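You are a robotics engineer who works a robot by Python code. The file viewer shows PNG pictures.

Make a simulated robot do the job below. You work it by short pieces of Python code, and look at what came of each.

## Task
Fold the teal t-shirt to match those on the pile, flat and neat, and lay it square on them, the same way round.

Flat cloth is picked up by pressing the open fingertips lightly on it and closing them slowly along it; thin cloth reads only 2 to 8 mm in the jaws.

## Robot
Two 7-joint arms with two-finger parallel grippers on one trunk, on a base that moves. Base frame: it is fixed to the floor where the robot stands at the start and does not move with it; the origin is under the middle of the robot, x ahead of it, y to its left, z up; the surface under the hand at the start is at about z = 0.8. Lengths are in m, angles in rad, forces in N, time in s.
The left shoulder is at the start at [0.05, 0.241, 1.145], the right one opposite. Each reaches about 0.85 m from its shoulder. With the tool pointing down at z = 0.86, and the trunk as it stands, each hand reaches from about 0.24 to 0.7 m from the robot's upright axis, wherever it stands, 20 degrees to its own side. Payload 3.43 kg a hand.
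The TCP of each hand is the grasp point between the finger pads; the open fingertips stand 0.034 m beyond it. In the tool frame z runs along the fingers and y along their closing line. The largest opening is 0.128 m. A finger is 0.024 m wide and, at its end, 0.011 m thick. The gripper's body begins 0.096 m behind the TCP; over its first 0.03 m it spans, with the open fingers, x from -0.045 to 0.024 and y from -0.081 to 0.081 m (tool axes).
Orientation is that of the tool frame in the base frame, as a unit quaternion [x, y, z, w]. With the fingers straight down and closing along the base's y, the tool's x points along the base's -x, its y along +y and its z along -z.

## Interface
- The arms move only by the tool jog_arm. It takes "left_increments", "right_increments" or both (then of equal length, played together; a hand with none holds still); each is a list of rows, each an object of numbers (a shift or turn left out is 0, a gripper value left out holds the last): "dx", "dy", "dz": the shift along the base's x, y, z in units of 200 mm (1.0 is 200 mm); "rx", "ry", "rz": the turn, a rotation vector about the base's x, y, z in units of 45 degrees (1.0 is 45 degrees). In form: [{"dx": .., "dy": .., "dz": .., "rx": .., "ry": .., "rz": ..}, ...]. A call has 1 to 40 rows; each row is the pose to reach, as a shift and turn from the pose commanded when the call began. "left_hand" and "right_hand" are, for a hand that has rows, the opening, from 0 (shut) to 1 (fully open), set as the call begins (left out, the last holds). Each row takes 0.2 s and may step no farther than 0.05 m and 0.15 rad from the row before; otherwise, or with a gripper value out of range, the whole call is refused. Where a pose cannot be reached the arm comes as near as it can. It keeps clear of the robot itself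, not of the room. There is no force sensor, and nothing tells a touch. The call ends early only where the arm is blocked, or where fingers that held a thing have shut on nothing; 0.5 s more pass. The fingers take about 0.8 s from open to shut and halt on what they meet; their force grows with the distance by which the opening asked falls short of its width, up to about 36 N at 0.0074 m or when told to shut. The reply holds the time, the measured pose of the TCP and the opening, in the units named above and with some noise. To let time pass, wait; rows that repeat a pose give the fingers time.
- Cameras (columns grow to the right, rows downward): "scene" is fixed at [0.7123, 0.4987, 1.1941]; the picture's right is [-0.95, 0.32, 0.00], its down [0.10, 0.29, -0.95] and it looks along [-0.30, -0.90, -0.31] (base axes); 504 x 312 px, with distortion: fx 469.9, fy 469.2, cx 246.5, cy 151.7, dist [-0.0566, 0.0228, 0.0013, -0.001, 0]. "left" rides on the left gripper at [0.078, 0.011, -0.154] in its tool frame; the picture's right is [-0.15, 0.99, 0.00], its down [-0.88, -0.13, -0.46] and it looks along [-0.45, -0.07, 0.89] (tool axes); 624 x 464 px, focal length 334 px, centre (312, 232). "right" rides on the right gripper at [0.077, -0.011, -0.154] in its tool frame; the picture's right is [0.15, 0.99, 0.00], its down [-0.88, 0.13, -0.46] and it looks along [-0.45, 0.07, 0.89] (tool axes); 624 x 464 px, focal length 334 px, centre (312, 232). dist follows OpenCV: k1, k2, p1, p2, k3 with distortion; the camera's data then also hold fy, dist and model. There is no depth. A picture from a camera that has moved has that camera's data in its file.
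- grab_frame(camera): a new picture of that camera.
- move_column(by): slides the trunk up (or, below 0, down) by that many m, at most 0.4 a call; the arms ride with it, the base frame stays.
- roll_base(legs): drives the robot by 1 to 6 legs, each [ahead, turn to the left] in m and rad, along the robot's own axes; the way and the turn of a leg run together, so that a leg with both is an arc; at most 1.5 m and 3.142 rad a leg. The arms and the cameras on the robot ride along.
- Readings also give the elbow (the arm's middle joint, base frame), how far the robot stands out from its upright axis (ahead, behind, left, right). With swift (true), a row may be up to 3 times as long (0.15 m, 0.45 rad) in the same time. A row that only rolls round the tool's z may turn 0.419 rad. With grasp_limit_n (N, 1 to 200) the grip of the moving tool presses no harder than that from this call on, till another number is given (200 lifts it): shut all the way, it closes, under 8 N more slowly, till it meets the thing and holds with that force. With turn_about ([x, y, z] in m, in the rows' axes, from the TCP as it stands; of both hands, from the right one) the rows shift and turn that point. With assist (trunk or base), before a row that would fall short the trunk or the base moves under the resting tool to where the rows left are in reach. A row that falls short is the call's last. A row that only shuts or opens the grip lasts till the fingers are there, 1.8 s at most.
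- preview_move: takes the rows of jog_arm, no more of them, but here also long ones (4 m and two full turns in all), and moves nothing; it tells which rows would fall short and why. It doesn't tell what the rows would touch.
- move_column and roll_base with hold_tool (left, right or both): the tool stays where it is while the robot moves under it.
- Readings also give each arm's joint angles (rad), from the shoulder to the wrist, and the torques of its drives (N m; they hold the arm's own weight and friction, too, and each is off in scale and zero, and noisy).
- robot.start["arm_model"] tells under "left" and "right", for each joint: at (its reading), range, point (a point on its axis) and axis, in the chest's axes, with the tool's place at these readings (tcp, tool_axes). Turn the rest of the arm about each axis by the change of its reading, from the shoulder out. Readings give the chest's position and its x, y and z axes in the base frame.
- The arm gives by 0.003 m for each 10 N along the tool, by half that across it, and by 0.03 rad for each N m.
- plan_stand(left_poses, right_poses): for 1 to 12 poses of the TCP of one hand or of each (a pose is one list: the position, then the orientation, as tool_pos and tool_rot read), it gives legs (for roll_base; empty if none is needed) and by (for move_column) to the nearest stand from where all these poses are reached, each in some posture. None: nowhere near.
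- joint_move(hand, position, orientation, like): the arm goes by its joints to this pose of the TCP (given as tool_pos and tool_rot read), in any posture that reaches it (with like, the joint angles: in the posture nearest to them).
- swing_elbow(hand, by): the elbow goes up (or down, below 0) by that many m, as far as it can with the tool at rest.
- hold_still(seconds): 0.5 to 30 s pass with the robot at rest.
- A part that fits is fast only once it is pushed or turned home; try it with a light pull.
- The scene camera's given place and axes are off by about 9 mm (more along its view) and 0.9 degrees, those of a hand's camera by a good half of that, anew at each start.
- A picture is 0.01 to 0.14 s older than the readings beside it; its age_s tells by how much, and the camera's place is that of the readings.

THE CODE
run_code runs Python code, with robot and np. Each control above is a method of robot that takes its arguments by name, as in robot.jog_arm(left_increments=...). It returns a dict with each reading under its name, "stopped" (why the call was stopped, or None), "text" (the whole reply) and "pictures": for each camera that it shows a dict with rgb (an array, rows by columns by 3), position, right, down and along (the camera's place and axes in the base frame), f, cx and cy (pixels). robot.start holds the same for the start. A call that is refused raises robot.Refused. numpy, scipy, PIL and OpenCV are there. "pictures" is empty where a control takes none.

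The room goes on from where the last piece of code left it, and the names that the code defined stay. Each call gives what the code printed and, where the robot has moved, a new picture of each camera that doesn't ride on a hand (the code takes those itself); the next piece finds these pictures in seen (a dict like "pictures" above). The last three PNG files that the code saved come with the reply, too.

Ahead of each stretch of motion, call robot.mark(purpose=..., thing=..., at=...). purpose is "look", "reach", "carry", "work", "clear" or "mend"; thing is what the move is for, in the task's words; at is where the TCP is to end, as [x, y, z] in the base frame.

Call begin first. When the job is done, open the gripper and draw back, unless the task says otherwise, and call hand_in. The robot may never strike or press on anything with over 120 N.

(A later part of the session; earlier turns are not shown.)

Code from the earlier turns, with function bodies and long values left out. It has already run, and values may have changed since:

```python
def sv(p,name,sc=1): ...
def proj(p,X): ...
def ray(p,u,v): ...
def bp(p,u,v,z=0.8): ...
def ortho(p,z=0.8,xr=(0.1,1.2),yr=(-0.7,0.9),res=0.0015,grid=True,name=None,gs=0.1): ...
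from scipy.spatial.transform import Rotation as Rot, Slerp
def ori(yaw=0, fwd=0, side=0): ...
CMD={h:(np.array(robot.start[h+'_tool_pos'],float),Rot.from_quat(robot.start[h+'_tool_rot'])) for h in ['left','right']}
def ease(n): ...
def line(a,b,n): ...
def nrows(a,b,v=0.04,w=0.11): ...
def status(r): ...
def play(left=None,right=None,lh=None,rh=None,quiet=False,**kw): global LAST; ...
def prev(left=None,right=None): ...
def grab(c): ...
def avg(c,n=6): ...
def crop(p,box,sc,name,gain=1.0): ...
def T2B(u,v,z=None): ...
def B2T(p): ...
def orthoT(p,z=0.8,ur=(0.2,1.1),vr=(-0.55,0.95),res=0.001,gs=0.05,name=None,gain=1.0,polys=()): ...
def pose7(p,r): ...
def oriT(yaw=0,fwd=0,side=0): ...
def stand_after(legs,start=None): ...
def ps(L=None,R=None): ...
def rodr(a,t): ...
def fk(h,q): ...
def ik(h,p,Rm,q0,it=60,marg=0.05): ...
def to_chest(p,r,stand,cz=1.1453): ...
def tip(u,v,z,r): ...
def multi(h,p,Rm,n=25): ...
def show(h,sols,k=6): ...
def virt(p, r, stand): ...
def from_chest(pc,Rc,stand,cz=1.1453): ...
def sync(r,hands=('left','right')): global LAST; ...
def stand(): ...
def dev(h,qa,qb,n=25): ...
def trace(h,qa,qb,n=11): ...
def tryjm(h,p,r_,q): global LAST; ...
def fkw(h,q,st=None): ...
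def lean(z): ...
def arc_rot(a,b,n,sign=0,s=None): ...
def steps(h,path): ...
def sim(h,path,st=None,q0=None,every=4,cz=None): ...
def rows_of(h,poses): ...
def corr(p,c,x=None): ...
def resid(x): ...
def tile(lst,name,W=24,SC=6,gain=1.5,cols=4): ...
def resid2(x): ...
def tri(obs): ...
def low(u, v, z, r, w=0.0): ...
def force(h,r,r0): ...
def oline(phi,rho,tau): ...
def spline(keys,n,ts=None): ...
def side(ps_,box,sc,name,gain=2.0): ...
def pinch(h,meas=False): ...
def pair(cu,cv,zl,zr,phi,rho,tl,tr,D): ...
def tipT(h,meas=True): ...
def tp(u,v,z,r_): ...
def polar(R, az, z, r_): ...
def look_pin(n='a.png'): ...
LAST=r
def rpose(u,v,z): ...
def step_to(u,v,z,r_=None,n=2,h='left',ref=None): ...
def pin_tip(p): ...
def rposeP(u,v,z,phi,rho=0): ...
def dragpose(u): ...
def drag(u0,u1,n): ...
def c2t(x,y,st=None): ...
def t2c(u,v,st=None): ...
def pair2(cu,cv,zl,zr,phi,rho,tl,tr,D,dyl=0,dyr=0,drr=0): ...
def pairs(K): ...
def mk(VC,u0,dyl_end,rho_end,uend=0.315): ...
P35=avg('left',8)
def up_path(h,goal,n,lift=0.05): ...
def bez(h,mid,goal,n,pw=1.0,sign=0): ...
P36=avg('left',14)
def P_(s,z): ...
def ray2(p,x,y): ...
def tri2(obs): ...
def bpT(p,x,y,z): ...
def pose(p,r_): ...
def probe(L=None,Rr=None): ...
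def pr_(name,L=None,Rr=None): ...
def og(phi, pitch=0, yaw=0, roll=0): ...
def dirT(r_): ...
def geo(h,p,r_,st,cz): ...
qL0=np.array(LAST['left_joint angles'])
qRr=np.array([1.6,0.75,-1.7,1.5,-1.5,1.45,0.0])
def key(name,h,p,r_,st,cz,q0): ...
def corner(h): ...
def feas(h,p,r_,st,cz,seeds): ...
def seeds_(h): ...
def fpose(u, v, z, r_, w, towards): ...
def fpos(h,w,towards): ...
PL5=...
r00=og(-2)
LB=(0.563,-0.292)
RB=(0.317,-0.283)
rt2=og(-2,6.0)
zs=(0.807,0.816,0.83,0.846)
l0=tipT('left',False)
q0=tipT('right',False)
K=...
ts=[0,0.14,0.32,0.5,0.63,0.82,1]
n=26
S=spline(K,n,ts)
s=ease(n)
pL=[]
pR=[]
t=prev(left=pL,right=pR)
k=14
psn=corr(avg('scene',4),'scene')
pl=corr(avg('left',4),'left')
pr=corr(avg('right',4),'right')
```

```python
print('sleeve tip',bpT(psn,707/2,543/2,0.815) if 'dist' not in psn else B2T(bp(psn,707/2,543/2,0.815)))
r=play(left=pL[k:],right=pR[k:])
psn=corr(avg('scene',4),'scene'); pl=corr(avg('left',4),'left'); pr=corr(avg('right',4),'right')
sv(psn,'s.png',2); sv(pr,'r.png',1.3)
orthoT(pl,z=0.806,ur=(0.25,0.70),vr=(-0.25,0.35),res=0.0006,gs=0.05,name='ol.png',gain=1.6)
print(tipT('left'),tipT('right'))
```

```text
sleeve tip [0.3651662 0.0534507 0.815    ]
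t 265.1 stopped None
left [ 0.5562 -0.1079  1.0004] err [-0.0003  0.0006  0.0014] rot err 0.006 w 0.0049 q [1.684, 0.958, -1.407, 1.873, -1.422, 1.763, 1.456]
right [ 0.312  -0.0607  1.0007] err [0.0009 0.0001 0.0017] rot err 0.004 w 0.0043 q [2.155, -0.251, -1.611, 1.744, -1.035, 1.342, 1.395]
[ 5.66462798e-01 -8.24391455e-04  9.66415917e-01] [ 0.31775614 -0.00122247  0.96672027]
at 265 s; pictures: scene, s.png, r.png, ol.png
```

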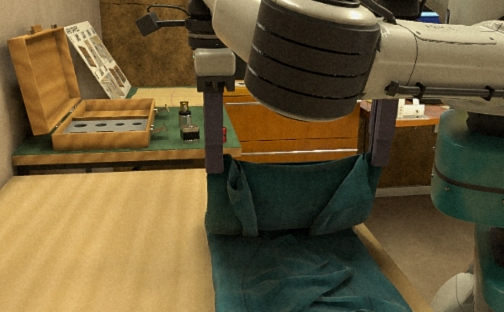

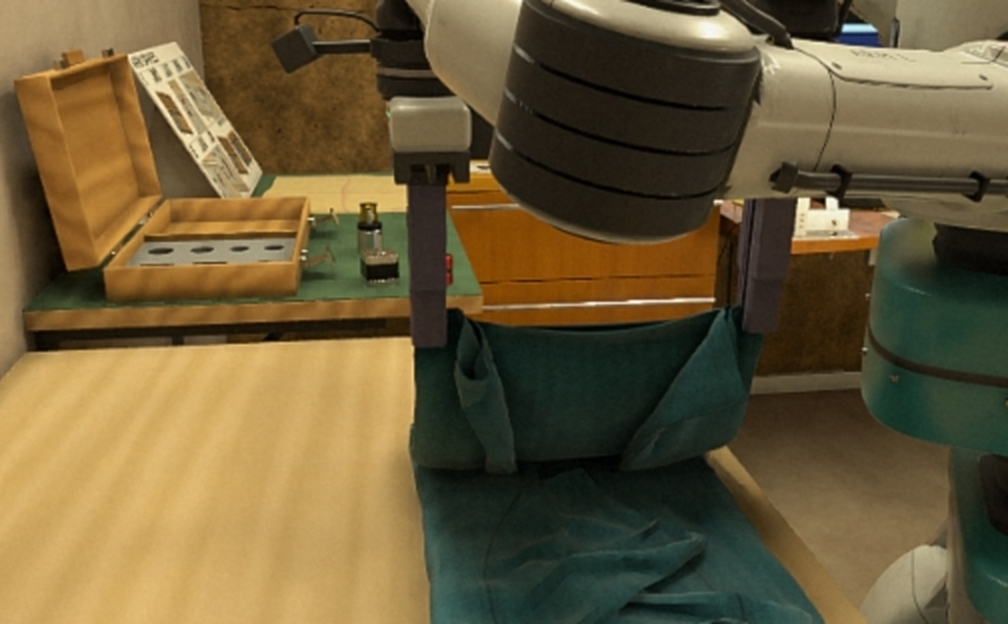

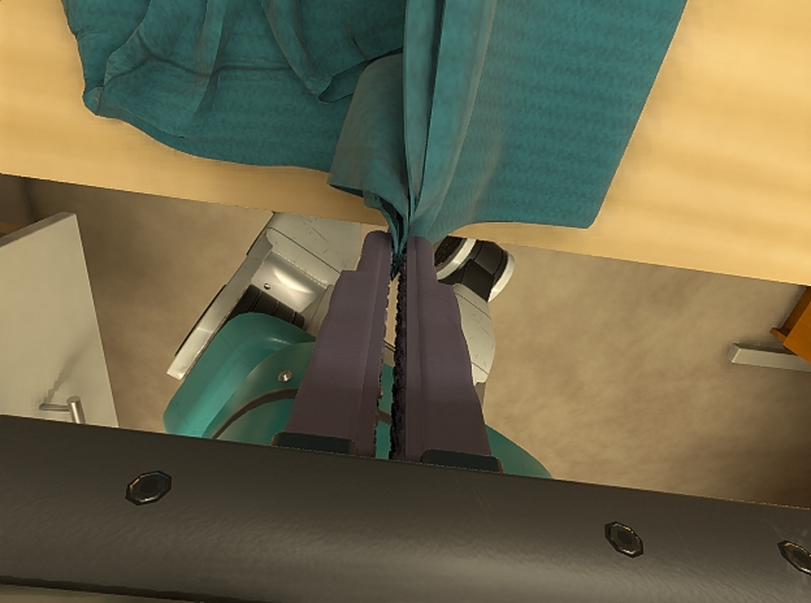

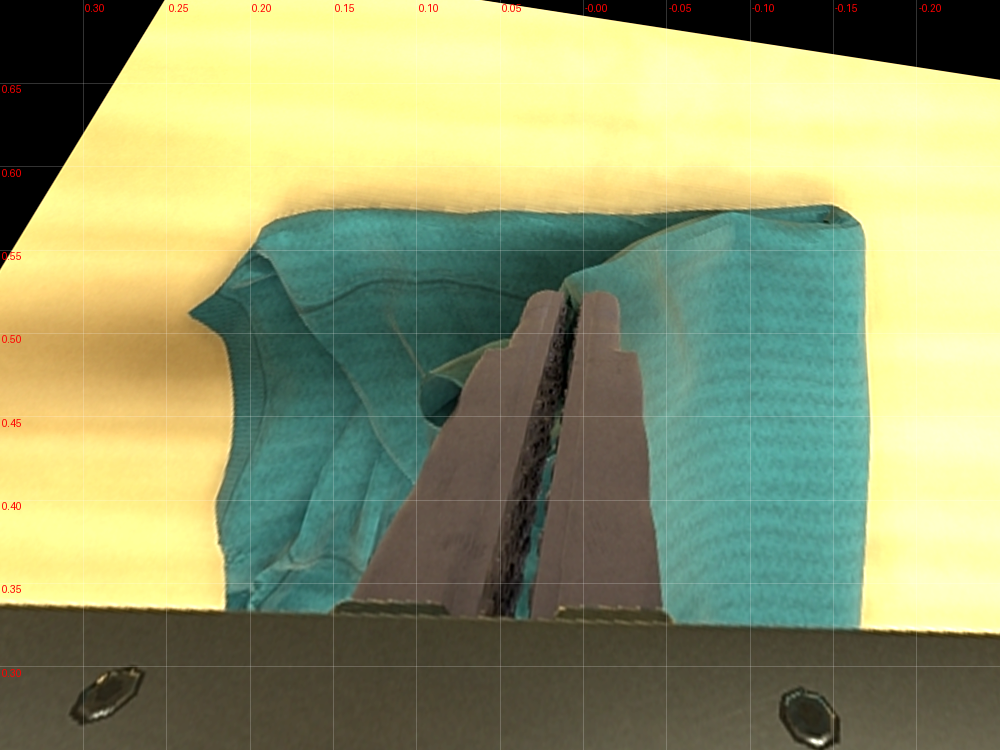

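```python
pr=corr(avg('right',8),'right'); PR6=pr; PL6=pl
print(B2T(pr['position']))
for (x,y) in [(76,213),(118,425),(0,243),(75,405),(40,407)]:
    print((x,y),[tuple(bpT(pr,x/1.3,y/1.3,z)[:2]) for z in (0.0,0.05,0.1,0.4,0.55)])
crop(pr,(0,110,230,340),4,'a.png',1.6)
crop(pr,(100,130,440,380),3,'b.png',1.4)
```

```text
[0.3887714  0.01062424 1.14200058]
(76, 213) [(np.float64(-0.058), np.float64(0.784)), (np.float64(-0.038), np.float64(0.75)), (np.float64(-0.019), np.float64(0.717)), (np.float64(0.099), np.float64(0.513)), (np.float64(0.157), np.float64(0.412))]
(118, 425) [(np.float64(-0.801), np.float64(0.784)), (np.float64(-0.749), np.float64(0.751)), (np.float64(-0.697), np.float64(0.717)), (np.float64(-0.384), np.float64(0.513)), (np.float64(-0.228), np.float64(0.412))]
(0, 243) [(np.float64(-0.173), np.float64(0.998)), (np.float64(-0.148), np.float64(0.955)), (np.float64(-0.123), np.float64(0.912)), (np.float64(0.024), np.float64(0.652)), (np.float64(0.098), np.float64(0.523))]
(75, 405) [(np.float64(-0.729), np.float64(0.909)), (np.float64(-0.68), np.float64(0.87)), (np.float64(-0.631), np.float64(0.83)), (np.float64(-0.337), np.float64(0.594)), (np.float64(-0.191), np.float64(0.476))]
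(40, 407) [(np.float64(-0.752), np.float64(1.022)), (np.float64(-0.702), np.float64(0.978)), (np.float64(-0.652), np.float64(0.934)), (np.float64(-0.352), np.float64(0.668)), (np.float64(-0.203), np.float64(0.535))]
at 265 s; pictures: a.png, b.png
```

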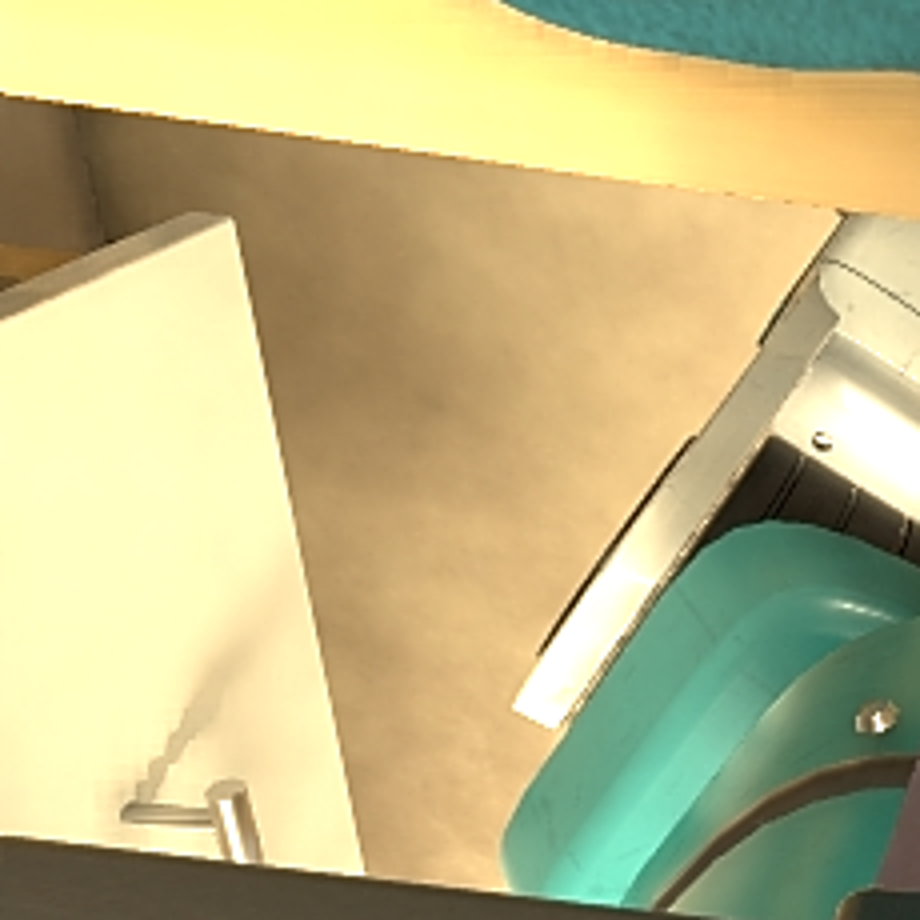

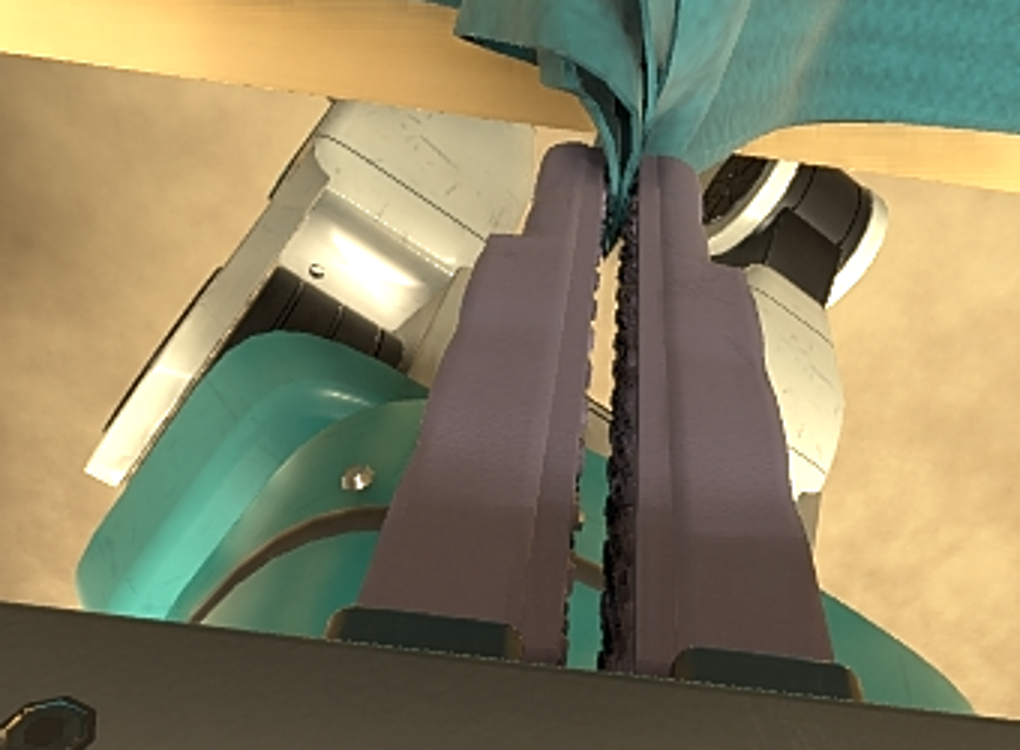

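```python
cz=LAST['chest position'][2]; st=stand()
for hd in (11,14):
    s2=(st[0],st[1],hd)
    key('now','left',*CMD['left'],s2,cz,qL0); key('now','right',*CMD['right'],s2,cz,qRr)
    key('end','left',*tp(0.564,0.18,0.815,og(0,-10)),s2,cz,qL0); key('end','right',*tp(0.32,0.19,0.815,og(0,-10)),s2,cz,qRr)
    key('brush','right',*tp(0.32,0.25,0.82,og(0,12)),s2,cz,qRr)
```

```text
now              l d 0.560 [ 1.79 -0.15 -1.6   0.95 -1.33  1.62  0.92] e 0.000 elb [0.37 0.23 1.21]
now              r d 0.301 [ 2.02  0.35 -1.59  2.24 -1.13  1.45  2.05] e 0.000 elb [ 0.44 -0.26  1.27]
end              l d 0.501 [ 1.52  0.44 -1.69  1.35 -1.45  1.31  0.7 ] e 0.000 elb [0.33 0.41 1.13]
end              r d 0.499 [ 1.33 -0.35 -1.57  1.38 -1.75  1.77  1.93] e 0.003 elb [ 0.41 -0.05  1.07]
brush            r d 0.458 [ 1.51 -0.24 -1.7   1.58 -1.73  1.27  2.04] e 0.000 elb [ 0.43 -0.08  1.12]
now              l d 0.572 [ 1.76 -0.24 -1.54  0.85 -1.4   1.65  0.86] e 0.000 elb [0.36 0.22 1.2 ]
now              r d 0.291 [ 2.03  0.39 -1.59  2.28 -1.13  1.45  2.09] e 0.000 elb [ 0.45 -0.26  1.27]
end              l d 0.514 [ 1.52  0.35 -1.69  1.27 -1.44  1.32  0.66] e 0.000 elb [0.32 0.4  1.12]
end              r d 0.490 [ 1.53 -0.32 -1.73  1.41 -1.52  1.58  1.98] e 0.000 elb [ 0.42 -0.04  1.13]
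brush            r d 0.449 [ 1.51 -0.19 -1.71  1.62 -1.74  1.27  2.08] e 0.000 elb [ 0.44 -0.08  1.12]
at 265 s; pictures: none, as the robot has not moved
```

```python
r=robot.roll_base(legs=[[0.0,float(np.radians(43.5))]],hold_tool='both'); sync(r); print(r['stopped'],stand(),tipT('left'),tipT('right'),r['left_width'],r['right_width'],r['left_joint angles'],r['right_joint angles'])
psn=corr(avg('scene',4),'scene'); pl=corr(avg('left',4),'left'); pr=corr(avg('right',4),'right'); PR7=pr
sv(psn,'s.png',2); sv(pr,'r.png',1.3)
orthoT(pr,z=0.806,ur=(0.25,0.50),vr=(-0.25,0.35),res=0.0006,gs=0.05,name='or.png',gain=1.4)
```

```text
None [ 6.35020975e-02 -3.85403810e-03  1.43822733e+01] [0.56671319 0.00396891 0.96641991] [0.31696123 0.00116208 0.96671991] 0.0049 0.0043 [1.721, -0.239, -1.456, 0.857, -1.485, 1.7, 0.871] [2.283, 0.36, -1.798, 2.274, -0.99, 1.241, 1.969]
at 273 s; pictures: scene, s.png, r.png, or.png
```

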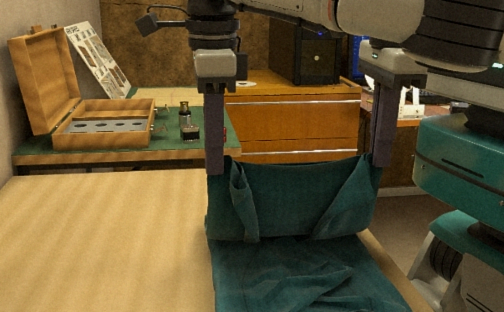

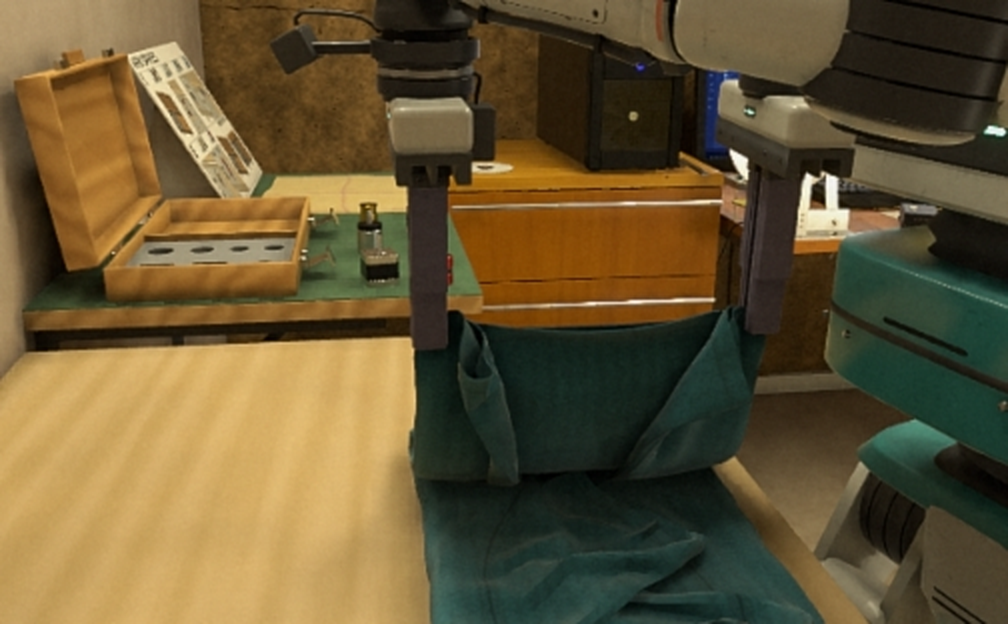

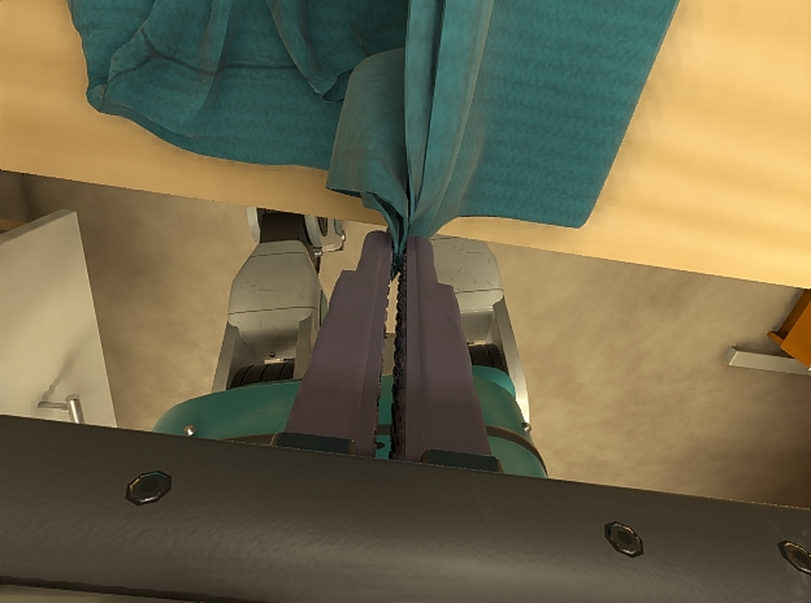

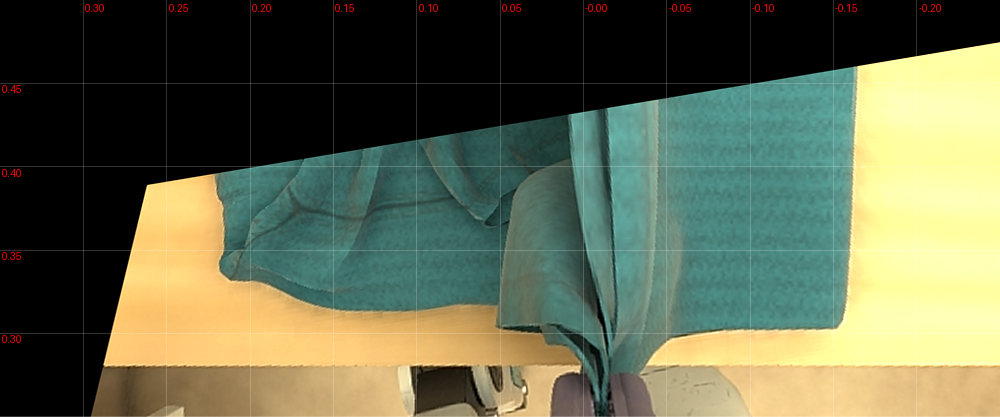

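```python
l0=tipT('left',False); q0=tipT('right',False)
n=9; s=ease(n)
SL_=spline([tuple(l0),(0.566,0.07,0.935),(0.565,0.135,0.872)],n); SR_=spline([tuple(q0),(0.319,0.072,0.935),(0.321,0.14,0.872)],n)
rl=og(0,-8)
sl=Slerp([0,1],Rot.concatenate([CMD['left'][1],rl])); sr=Slerp([0,1],Rot.concatenate([CMD['right'][1],rl]))
pL=[tp(*k_,sl(min(t,1))) for k_,t in zip(SL_,s)]; pR=[tp(*k_,sr(min(t,1))) for k_,t in zip(SR_,s)]
t=prev(left=pL,right=pR); print(t,steps('left',pL))
if t.startswith('every row'):
    r=play(left=pL,right=pR)
    psn=corr(avg('scene',4),'scene'); pl=corr(avg('left',4),'left'); pr=corr(avg('right',4),'right')
    crop(psn,(170,170,440,312),4,'s.png',1.7)
    orthoT(pl,z=0.808,ur=(0.35,0.65),vr=(-0.17,0.30),res=0.0005,gs=0.05,name='ol.png',gain=1.6)
    sv(pr,'r.png',1.5)
```

```text
every row is in reach (np.float64(0.023), 0.015)
t 275.2 stopped None
left [0.581  0.0298 0.9057] err [-0.0003  0.0004  0.    ] rot err 0.002 w 0.0049 q [1.517, 0.23, -1.492, 1.258, -1.543, 1.518, 0.773]
right [0.3431 0.0801 0.9049] err [ 0.0004 -0.0007 -0.0008] rot err 0.003 w 0.0043 q [2.04, -0.211, -1.936, 1.716, -1.066, 1.213, 1.957]
at 275 s; pictures: scene, s.png, ol.png, r.png
```

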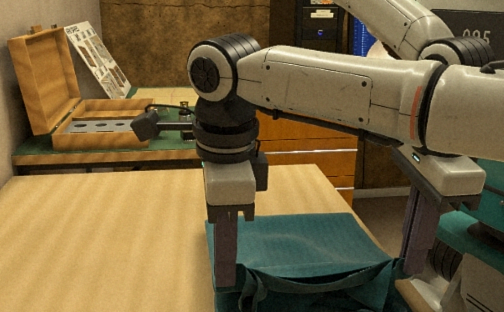

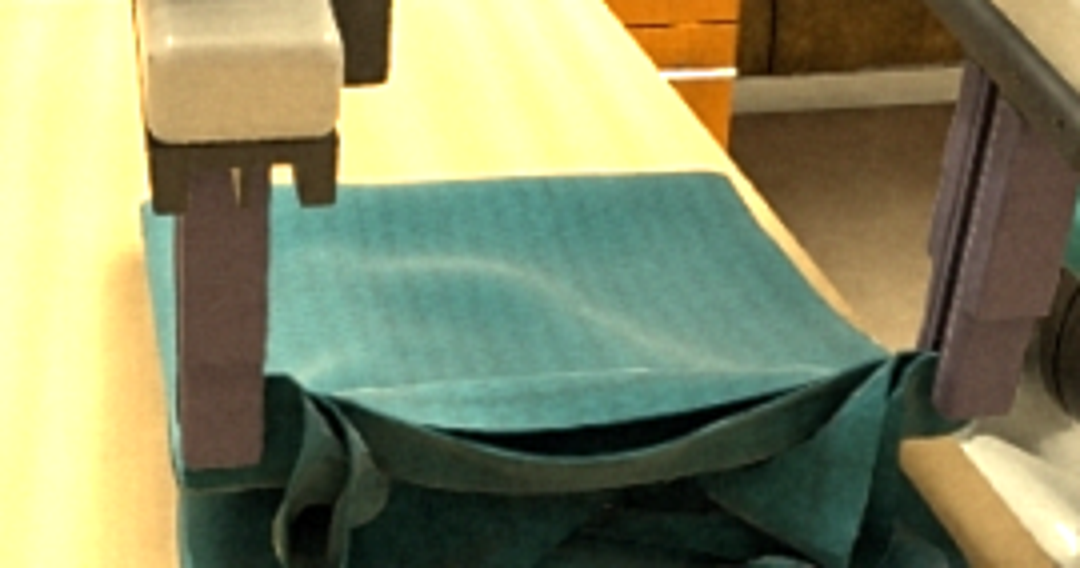

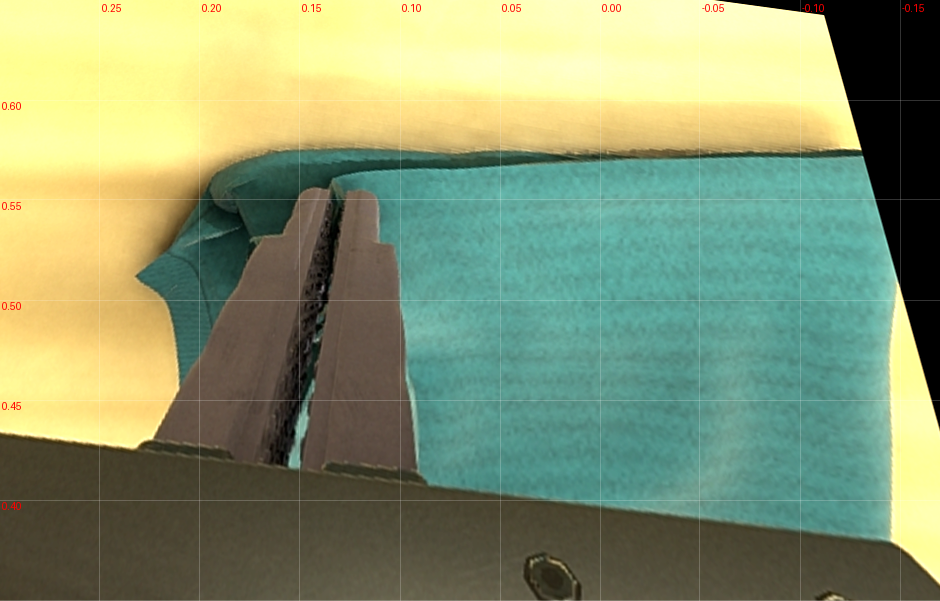

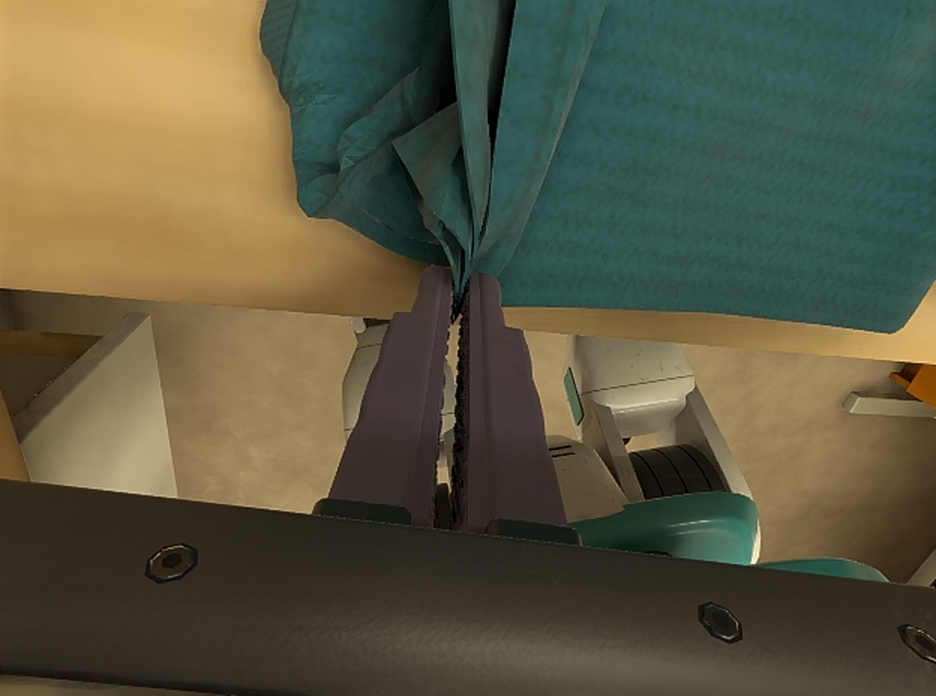

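```python
pL=line(CMD['left'],tp(0.565,0.174,0.819,rl),6); pR=line(CMD['right'],tp(0.323,0.181,0.819,rl),6)
t=prev(left=pL,right=pR); print(t,steps('left',pL))
if t.startswith('every row'):
    r=play(left=pL,right=pR)
    pl=corr(avg('left',4),'left'); pr=corr(avg('right',4),'right')
    orthoT(pl,z=0.812,ur=(0.42,0.62),vr=(0.05,0.28),res=0.0003,gs=0.02,name='ol.png',gain=1.6)
    orthoT(pr,z=0.812,ur=(0.27,0.47),vr=(0.05,0.28),res=0.0003,gs=0.02,name='or.png',gain=1.6)
```

```text
every row is in reach (np.float64(0.013), 0.0)
t 278.1 stopped None
left [0.5884 0.0679 0.8532] err [-0.0003  0.0003  0.0005] rot err 0.002 w 0.0054 q [1.431, 0.311, -1.529, 1.262, -1.588, 1.438, 0.689]
right [0.3527 0.1203 0.8529] err [ 0.0002 -0.0004  0.0002] rot err 0.003 w 0.0046 q [1.569, -0.257, -1.747, 1.508, -1.499, 1.52, 2.011]
at 278 s; pictures: scene, ol.png, or.png
```

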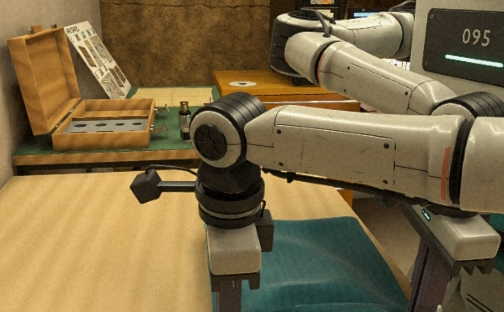

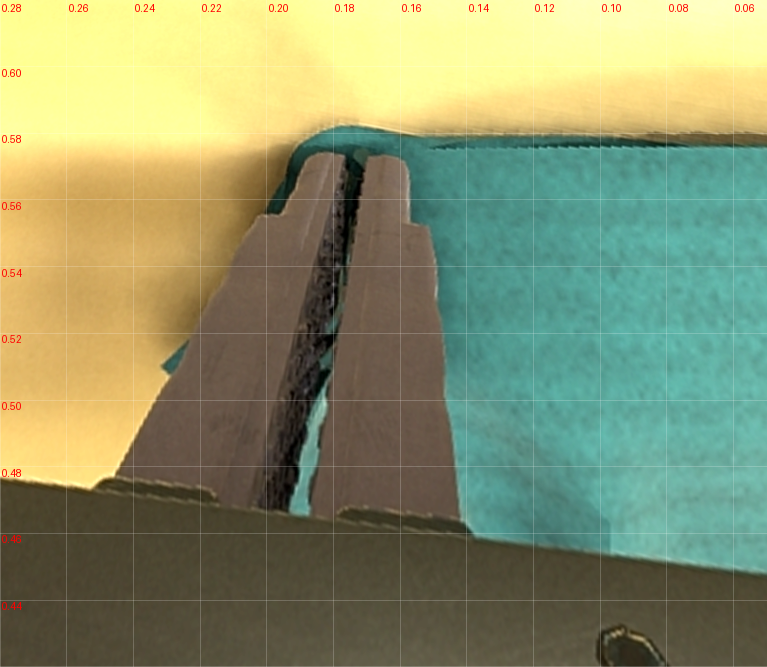

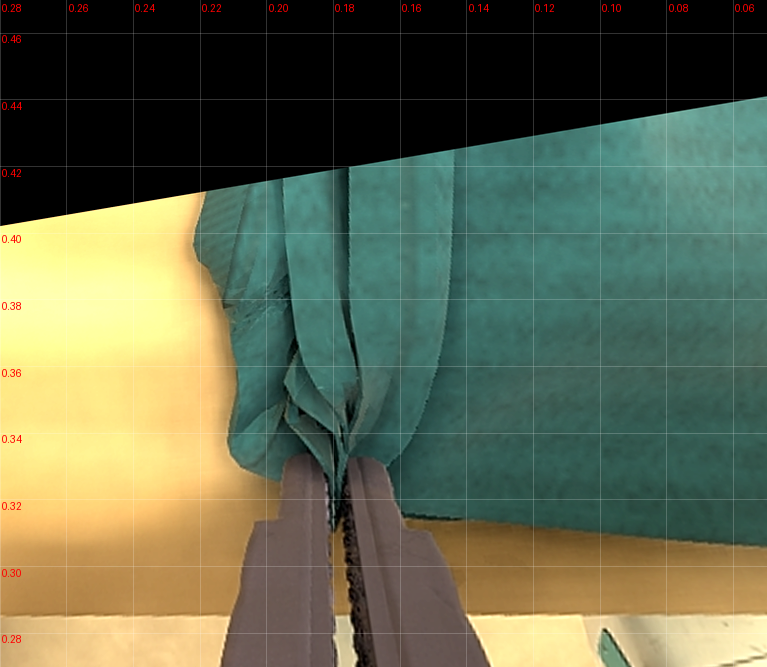

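```python
r=play(left=[tp(0.566,0.174,0.819,rl)]*2,right=[tp(0.326,0.181,0.819,rl),tp(0.329,0.181,0.819,rl)])
robot.mark(purpose='clear',thing='teal t-shirt, hem',at=[float(x) for x in tip(0.40,0.36,1.0,og(0,35))])
r=play(left=[CMD['left']],right=[CMD['right']],lh=0.024/0.128,rh=0.024/0.128,grasp_limit_n=200)
pL=[tp(0.566,0.174+0.002*i,z,rl) for i,z in enumerate((0.828,0.845,0.87))]; pR=[tp(0.329,0.181+0.002*i,z,rl) for i,z in enumerate((0.828,0.845,0.87))]
pL+=line(pL[-1],tp(0.56,0.25,0.95,og(0,0)),4); pR+=line(pR[-1],tp(0.36,0.10,0.95,og(0,0)),4)
t=prev(left=pL,right=pR); print(t,steps('left',pL),steps('right',pR))
if t.startswith('every row'):
    r=play(left=pL,right=pR,lh=0.03/0.128,rh=0.03/0.128)
    psn=corr(avg('scene',4),'scene'); pl=corr(avg('left',6),'left'); pr=corr(avg('right',6),'right'); PL8=pl; PR8=pr
    orthoT(pl,z=0.812,ur=(0.25,0.65),vr=(-0.17,0.35),res=0.0005,gs=0.05,name='ol.png',gain=1.6)
    sv(pl,'l.png',1.5); sv(pr,'r.png',1.5)
```

```text
t 278.9 stopped None
left [0.5891 0.0673 0.8529] err [-0.0006 -0.0002  0.0002] rot err 0.002 w 0.0054 q [1.429, 0.307, -1.529, 1.255, -1.588, 1.438, 0.686]
right [0.3584 0.1198 0.8533] err [0.     0.0003 0.0006] rot err 0.003 w 0.0043 q [1.571, -0.251, -1.747, 1.496, -1.497, 1.52, 1.993]
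t 284.1 stopped None
left [0.5891 0.0673 0.8529] err [-0.0006 -0.0002  0.0002] rot err 0.002 w 0.0243 q [1.431, 0.307, -1.529, 1.257, -1.588, 1.438, 0.686]
right [0.3584 0.1197 0.8524] err [ 0.      0.0002 -0.0003] rot err 0.003 w 0.0243 q [1.569, -0.251, -1.749, 1.496, -1.499, 1.52, 1.993]
every row is in reach (np.float64(0.031), 0.041) (np.float64(0.037), 0.041)
t 286.1 stopped None
left [0.5972 0.1387 0.9844] err [-0.0002  0.0001  0.0004] rot err 0.004 w 0.0302 q [1.67, 0.393, -1.478, 1.276, -1.517, 1.721, 0.641]
right [0.3729 0.0294 0.9844] err [ 0.0004 -0.0001  0.0004] rot err 0.003 w 0.0305 q [1.763, 0.161, -1.487, 1.916, -1.353, 1.611, 2.021]
at 286 s; pictures: scene, ol.png, l.png, r.png
```

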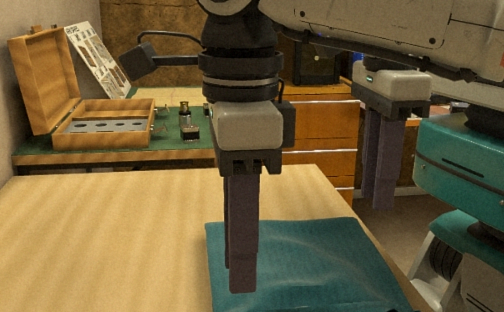

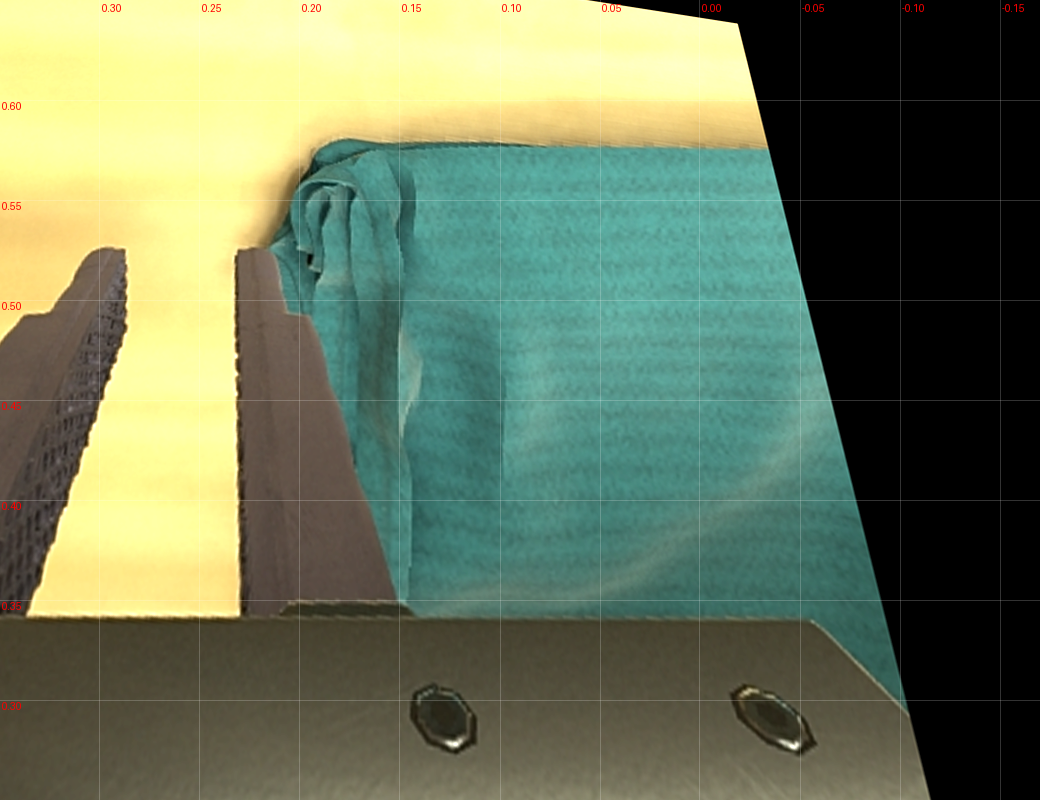

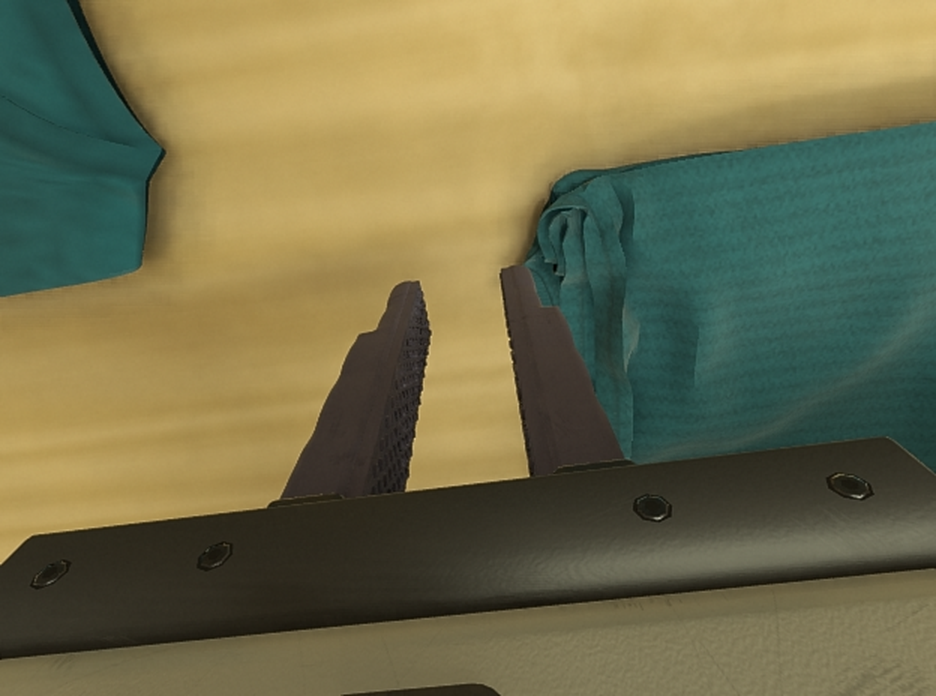

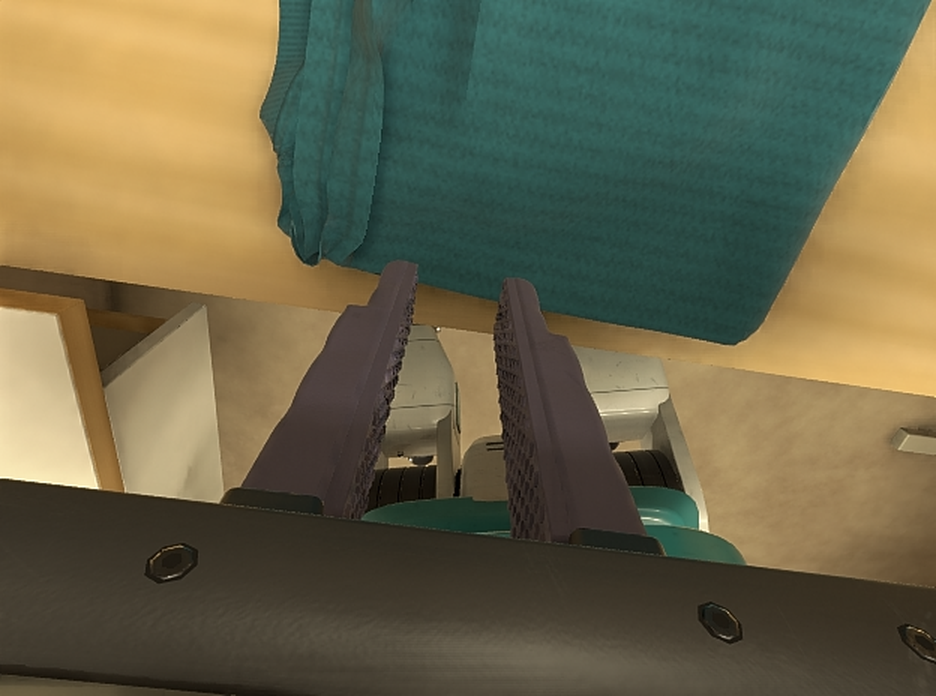

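```python
print('drawer bottom corner',tri2([(PR7,76/1.3,210/1.3),(PR8,206/1.5,305/1.5),(PR6,76/1.3,213/1.3)]))
print('counter top corner',tri2([(PR8,57/1.5,313/1.5),(P35,243/1.5,190/1.5),(P36,149/1.5,295/1.5)]))
print('counter low corner',tri2([(PR8,85/1.5,300/1.5),(P35,253/1.5,186/1.5),(P36,165/1.5,285/1.5)]))
for p,x,y in [(PR8,122/1.5,490/1.5),(PR8,95/1.5,485/1.5)]:
    print([bpT(p,x,y,z) for z in (0.81,0.84)])
crop(PR8,(220,200,520,390),4,'a.png',1.4)
crop(PR7,(100,140,440,380),3,'b.png',1.4)
psn=corr(avg('scene',6),'scene'); crop(psn,(380,90,504,312),4,'c.png',1.4)
```

```text
drawer bottom corner (array([0.1962, 0.3442, 0.6505]), [0.0005, 0.0009, 0.0005])
counter top corner (array([0.2658, 0.3449, 0.8365]), [0.0016, 0.0017, 0.0012])
counter low corner (array([0.2656, 0.3439, 0.8129]), [0.0013, 0.0014, 0.0013])
[array([0.093, 0.349, 0.81 ]), array([0.125, 0.326, 0.84 ])]
[array([0.095, 0.37 , 0.81 ]), array([0.127, 0.345, 0.84 ])]
at 286 s; pictures: a.png, b.png, c.png
```

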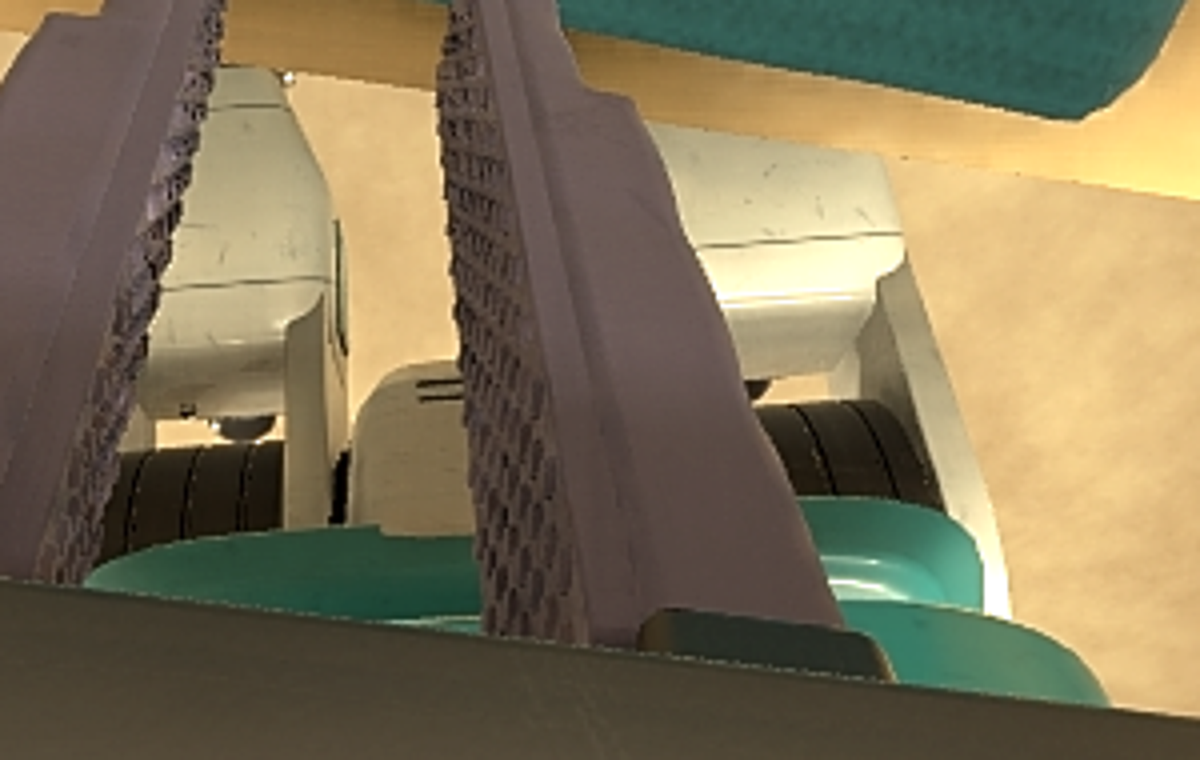

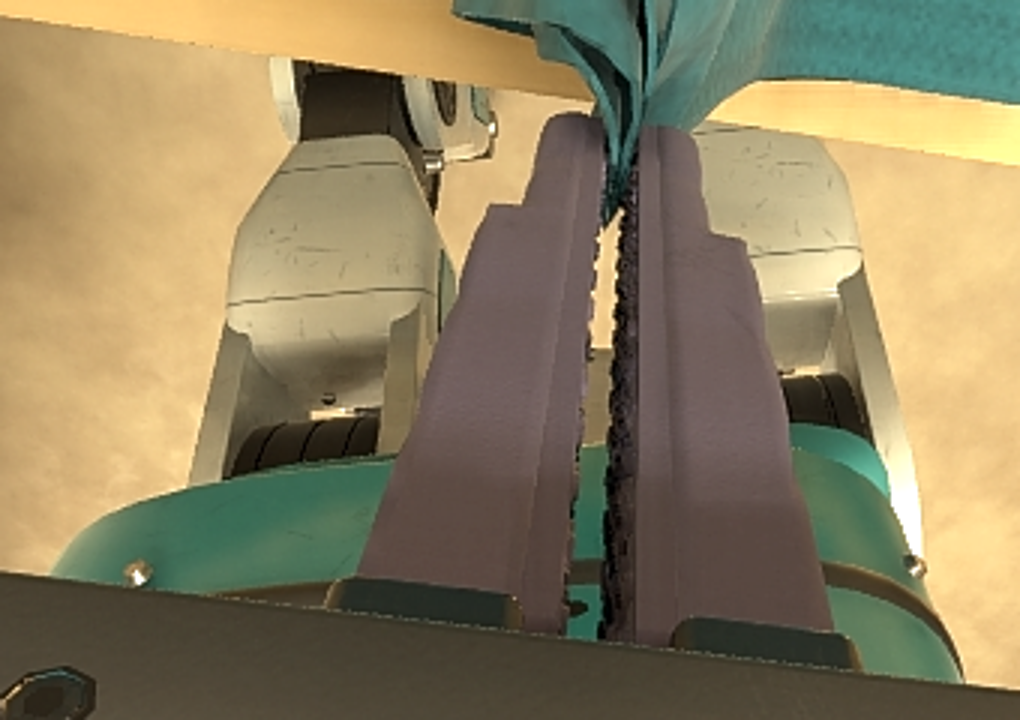

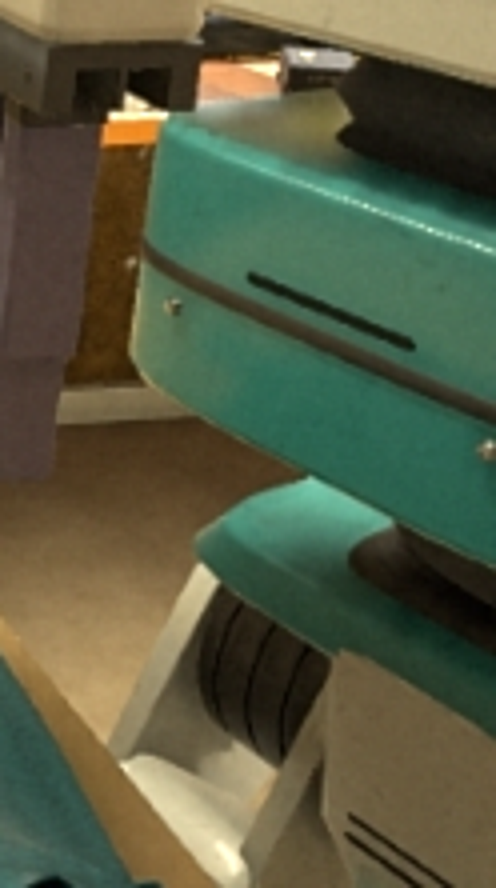

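```python
st=stand(); cz=LAST['chest position'][2]
def inch(X): 
    d=np.array(X[:2])-st[:2]; c,s=np.cos(np.radians(st[2])),np.sin(np.radians(st[2]))
    return np.round([c*d[0]+s*d[1],-s*d[0]+c*d[1],X[2],X[2]-cz],3)
for nm,obs in [('R thigh outer',[(PR7,387.3,227.3),(PR8,446.3,262.5)]),('L thigh inner',[(PR7,241.7,240),(PR8,302,272.5)]),('pelvis corner',[(PR7,391.7,291.7),(PR8,461,331),(psn,429.3,226.3)]),
               ('L thigh seam low inner',[(PR7,100+412/3,140+165/3),(PR8,220+288/4,200+106/4)])]:
    X,e=tri2(obs); print(nm,inch(X),e)
for (x,y) in [(76/1.3,405/1.3)]:
    print('handle',[bpT(PR7,x,y,z) for z in (0.75,0.765,0.78)],[bpT(PR7,40/1.3,406/1.3,z) for z in (0.75,0.765,0.78)])
# side view of legs
for nm,p,x,y in [('knee front L',PR7,100+350/3,140+62/3),('thigh L outer corner',PR7,175.3,246.7),('barrel L edge',PR7,100+55/3,140+570/3),('barrel R edge',PR7,100+962/3,140+675/3),('barrel front',PR7,100+400/3,140+455/3)]:
    print(nm,[inch(bpT(p,x,y,z))[:3] for z in (0.45,0.55,0.65,0.85,0.9)])
```

```text
R thigh outer [ 0.043 -0.186  0.624 -0.519] [0.0001, 0.0001]
L thigh inner [ 0.043  0.071  0.62  -0.522] [0.0005, 0.0005]
pelvis corner [ 0.027 -0.158  0.774 -0.369] [0.0048, 0.002, 0.0049]
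L thigh seam low inner [ 0.087  0.089  0.515 -0.627] [0.0012, 0.0012]
handle [array([0.002, 0.317, 0.75 ]), array([0.017, 0.306, 0.765]), array([0.032, 0.294, 0.78 ])] [array([-0.004,  0.357,  0.75 ]), array([0.011, 0.343, 0.765]), array([0.026, 0.33 , 0.78 ])]
knee front L [array([0.144, 0.131, 0.45 ]), array([0.169, 0.103, 0.55 ]), array([0.194, 0.075, 0.65 ]), array([0.245, 0.019, 0.85 ]), array([0.258, 0.005, 0.9  ])]
thigh L outer corner [array([-0.049,  0.274,  0.45 ]), array([0.003, 0.225, 0.55 ]), array([0.057, 0.176, 0.65 ]), array([0.163, 0.079, 0.85 ]), array([0.19 , 0.054, 0.9  ])]
barrel L edge [array([-0.286,  0.495,  0.45 ]), array([-0.2  ,  0.414,  0.55 ]), array([-0.112,  0.334,  0.65 ]), array([0.063, 0.172, 0.85 ]), array([0.107, 0.132, 0.9  ])]
barrel R edge [array([-0.524, -0.335,  0.45 ]), array([-0.403, -0.296,  0.55 ]), array([-0.281, -0.256,  0.65 ]), array([-0.037, -0.178,  0.85 ]), array([ 0.024, -0.158,  0.9  ])]
barrel front [array([-0.195,  0.164,  0.45 ]), array([-0.121,  0.131,  0.55 ]), array([-0.047,  0.098,  0.65 ]), array([0.102, 0.032, 0.85 ]), array([0.139, 0.016, 0.9  ])]
at 286 s; pictures: none, as the robot has not moved
```

```python
for (x,y) in [(0,348),(30,358),(0,372),(50,345)]:
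    print([bpT(PL5,x,y,z) for z in (0.84,0.9)])
crop(PL5,(0,270,200,400),5,'a.png',1.2)
crop(PL8,(330,90,480,320),5,'b.png',2.0)
crop(PR8,(150,0,300,200),5,'c.png',2.0)
for hd in (14.4,22,28):
    s2=(st[0],st[1],hd)
    key(f'pinch {hd}','left',*tp(0.33,0.195,0.806,og(0,-9)),s2,cz,qL0); key('pinch','right',*tp(0.563,0.185,0.806,og(0,-9)),s2,cz,qRr)
```

```text
[array([0.207, 0.541, 0.84 ]), array([0.287, 0.482, 0.9  ])]
[array([0.198, 0.507, 0.84 ]), array([0.28 , 0.454, 0.9  ])]
[array([0.16 , 0.549, 0.84 ]), array([0.249, 0.488, 0.9  ])]
[array([0.229, 0.479, 0.84 ]), array([0.304, 0.432, 0.9  ])]
pinch 14.4       l d 0.287 [ 1.55  0.84 -1.82  2.3  -1.71  1.23  1.21] e 0.000 elb [0.21 0.51 1.13]
pinch            r d 0.602 [ 1.43 -0.35 -1.57  0.51 -1.74  1.62  1.12] e 0.001 elb [ 0.41 -0.03  1.1 ]
pinch 22         l d 0.318 [ 1.51  0.67 -1.77  2.18 -1.67  1.27  1.13] e 0.000 elb [0.19 0.5  1.12]
pinch            r d 0.571 [ 1.5  -0.07 -1.73  0.86 -1.56  1.56  1.32] e 0.000 elb [ 0.47 -0.05  1.12]
pinch 28         l d 0.343 [ 1.51  0.54 -1.75  2.08 -1.64  1.28  1.05] e 0.000 elb [0.17 0.49 1.12]
pinch            r d 0.547 [ 1.53  0.12 -1.76  1.06 -1.53  1.54  1.43] e 0.000 elb [ 0.5  -0.06  1.13]
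at 286 s; pictures: a.png, b.png, c.png
```

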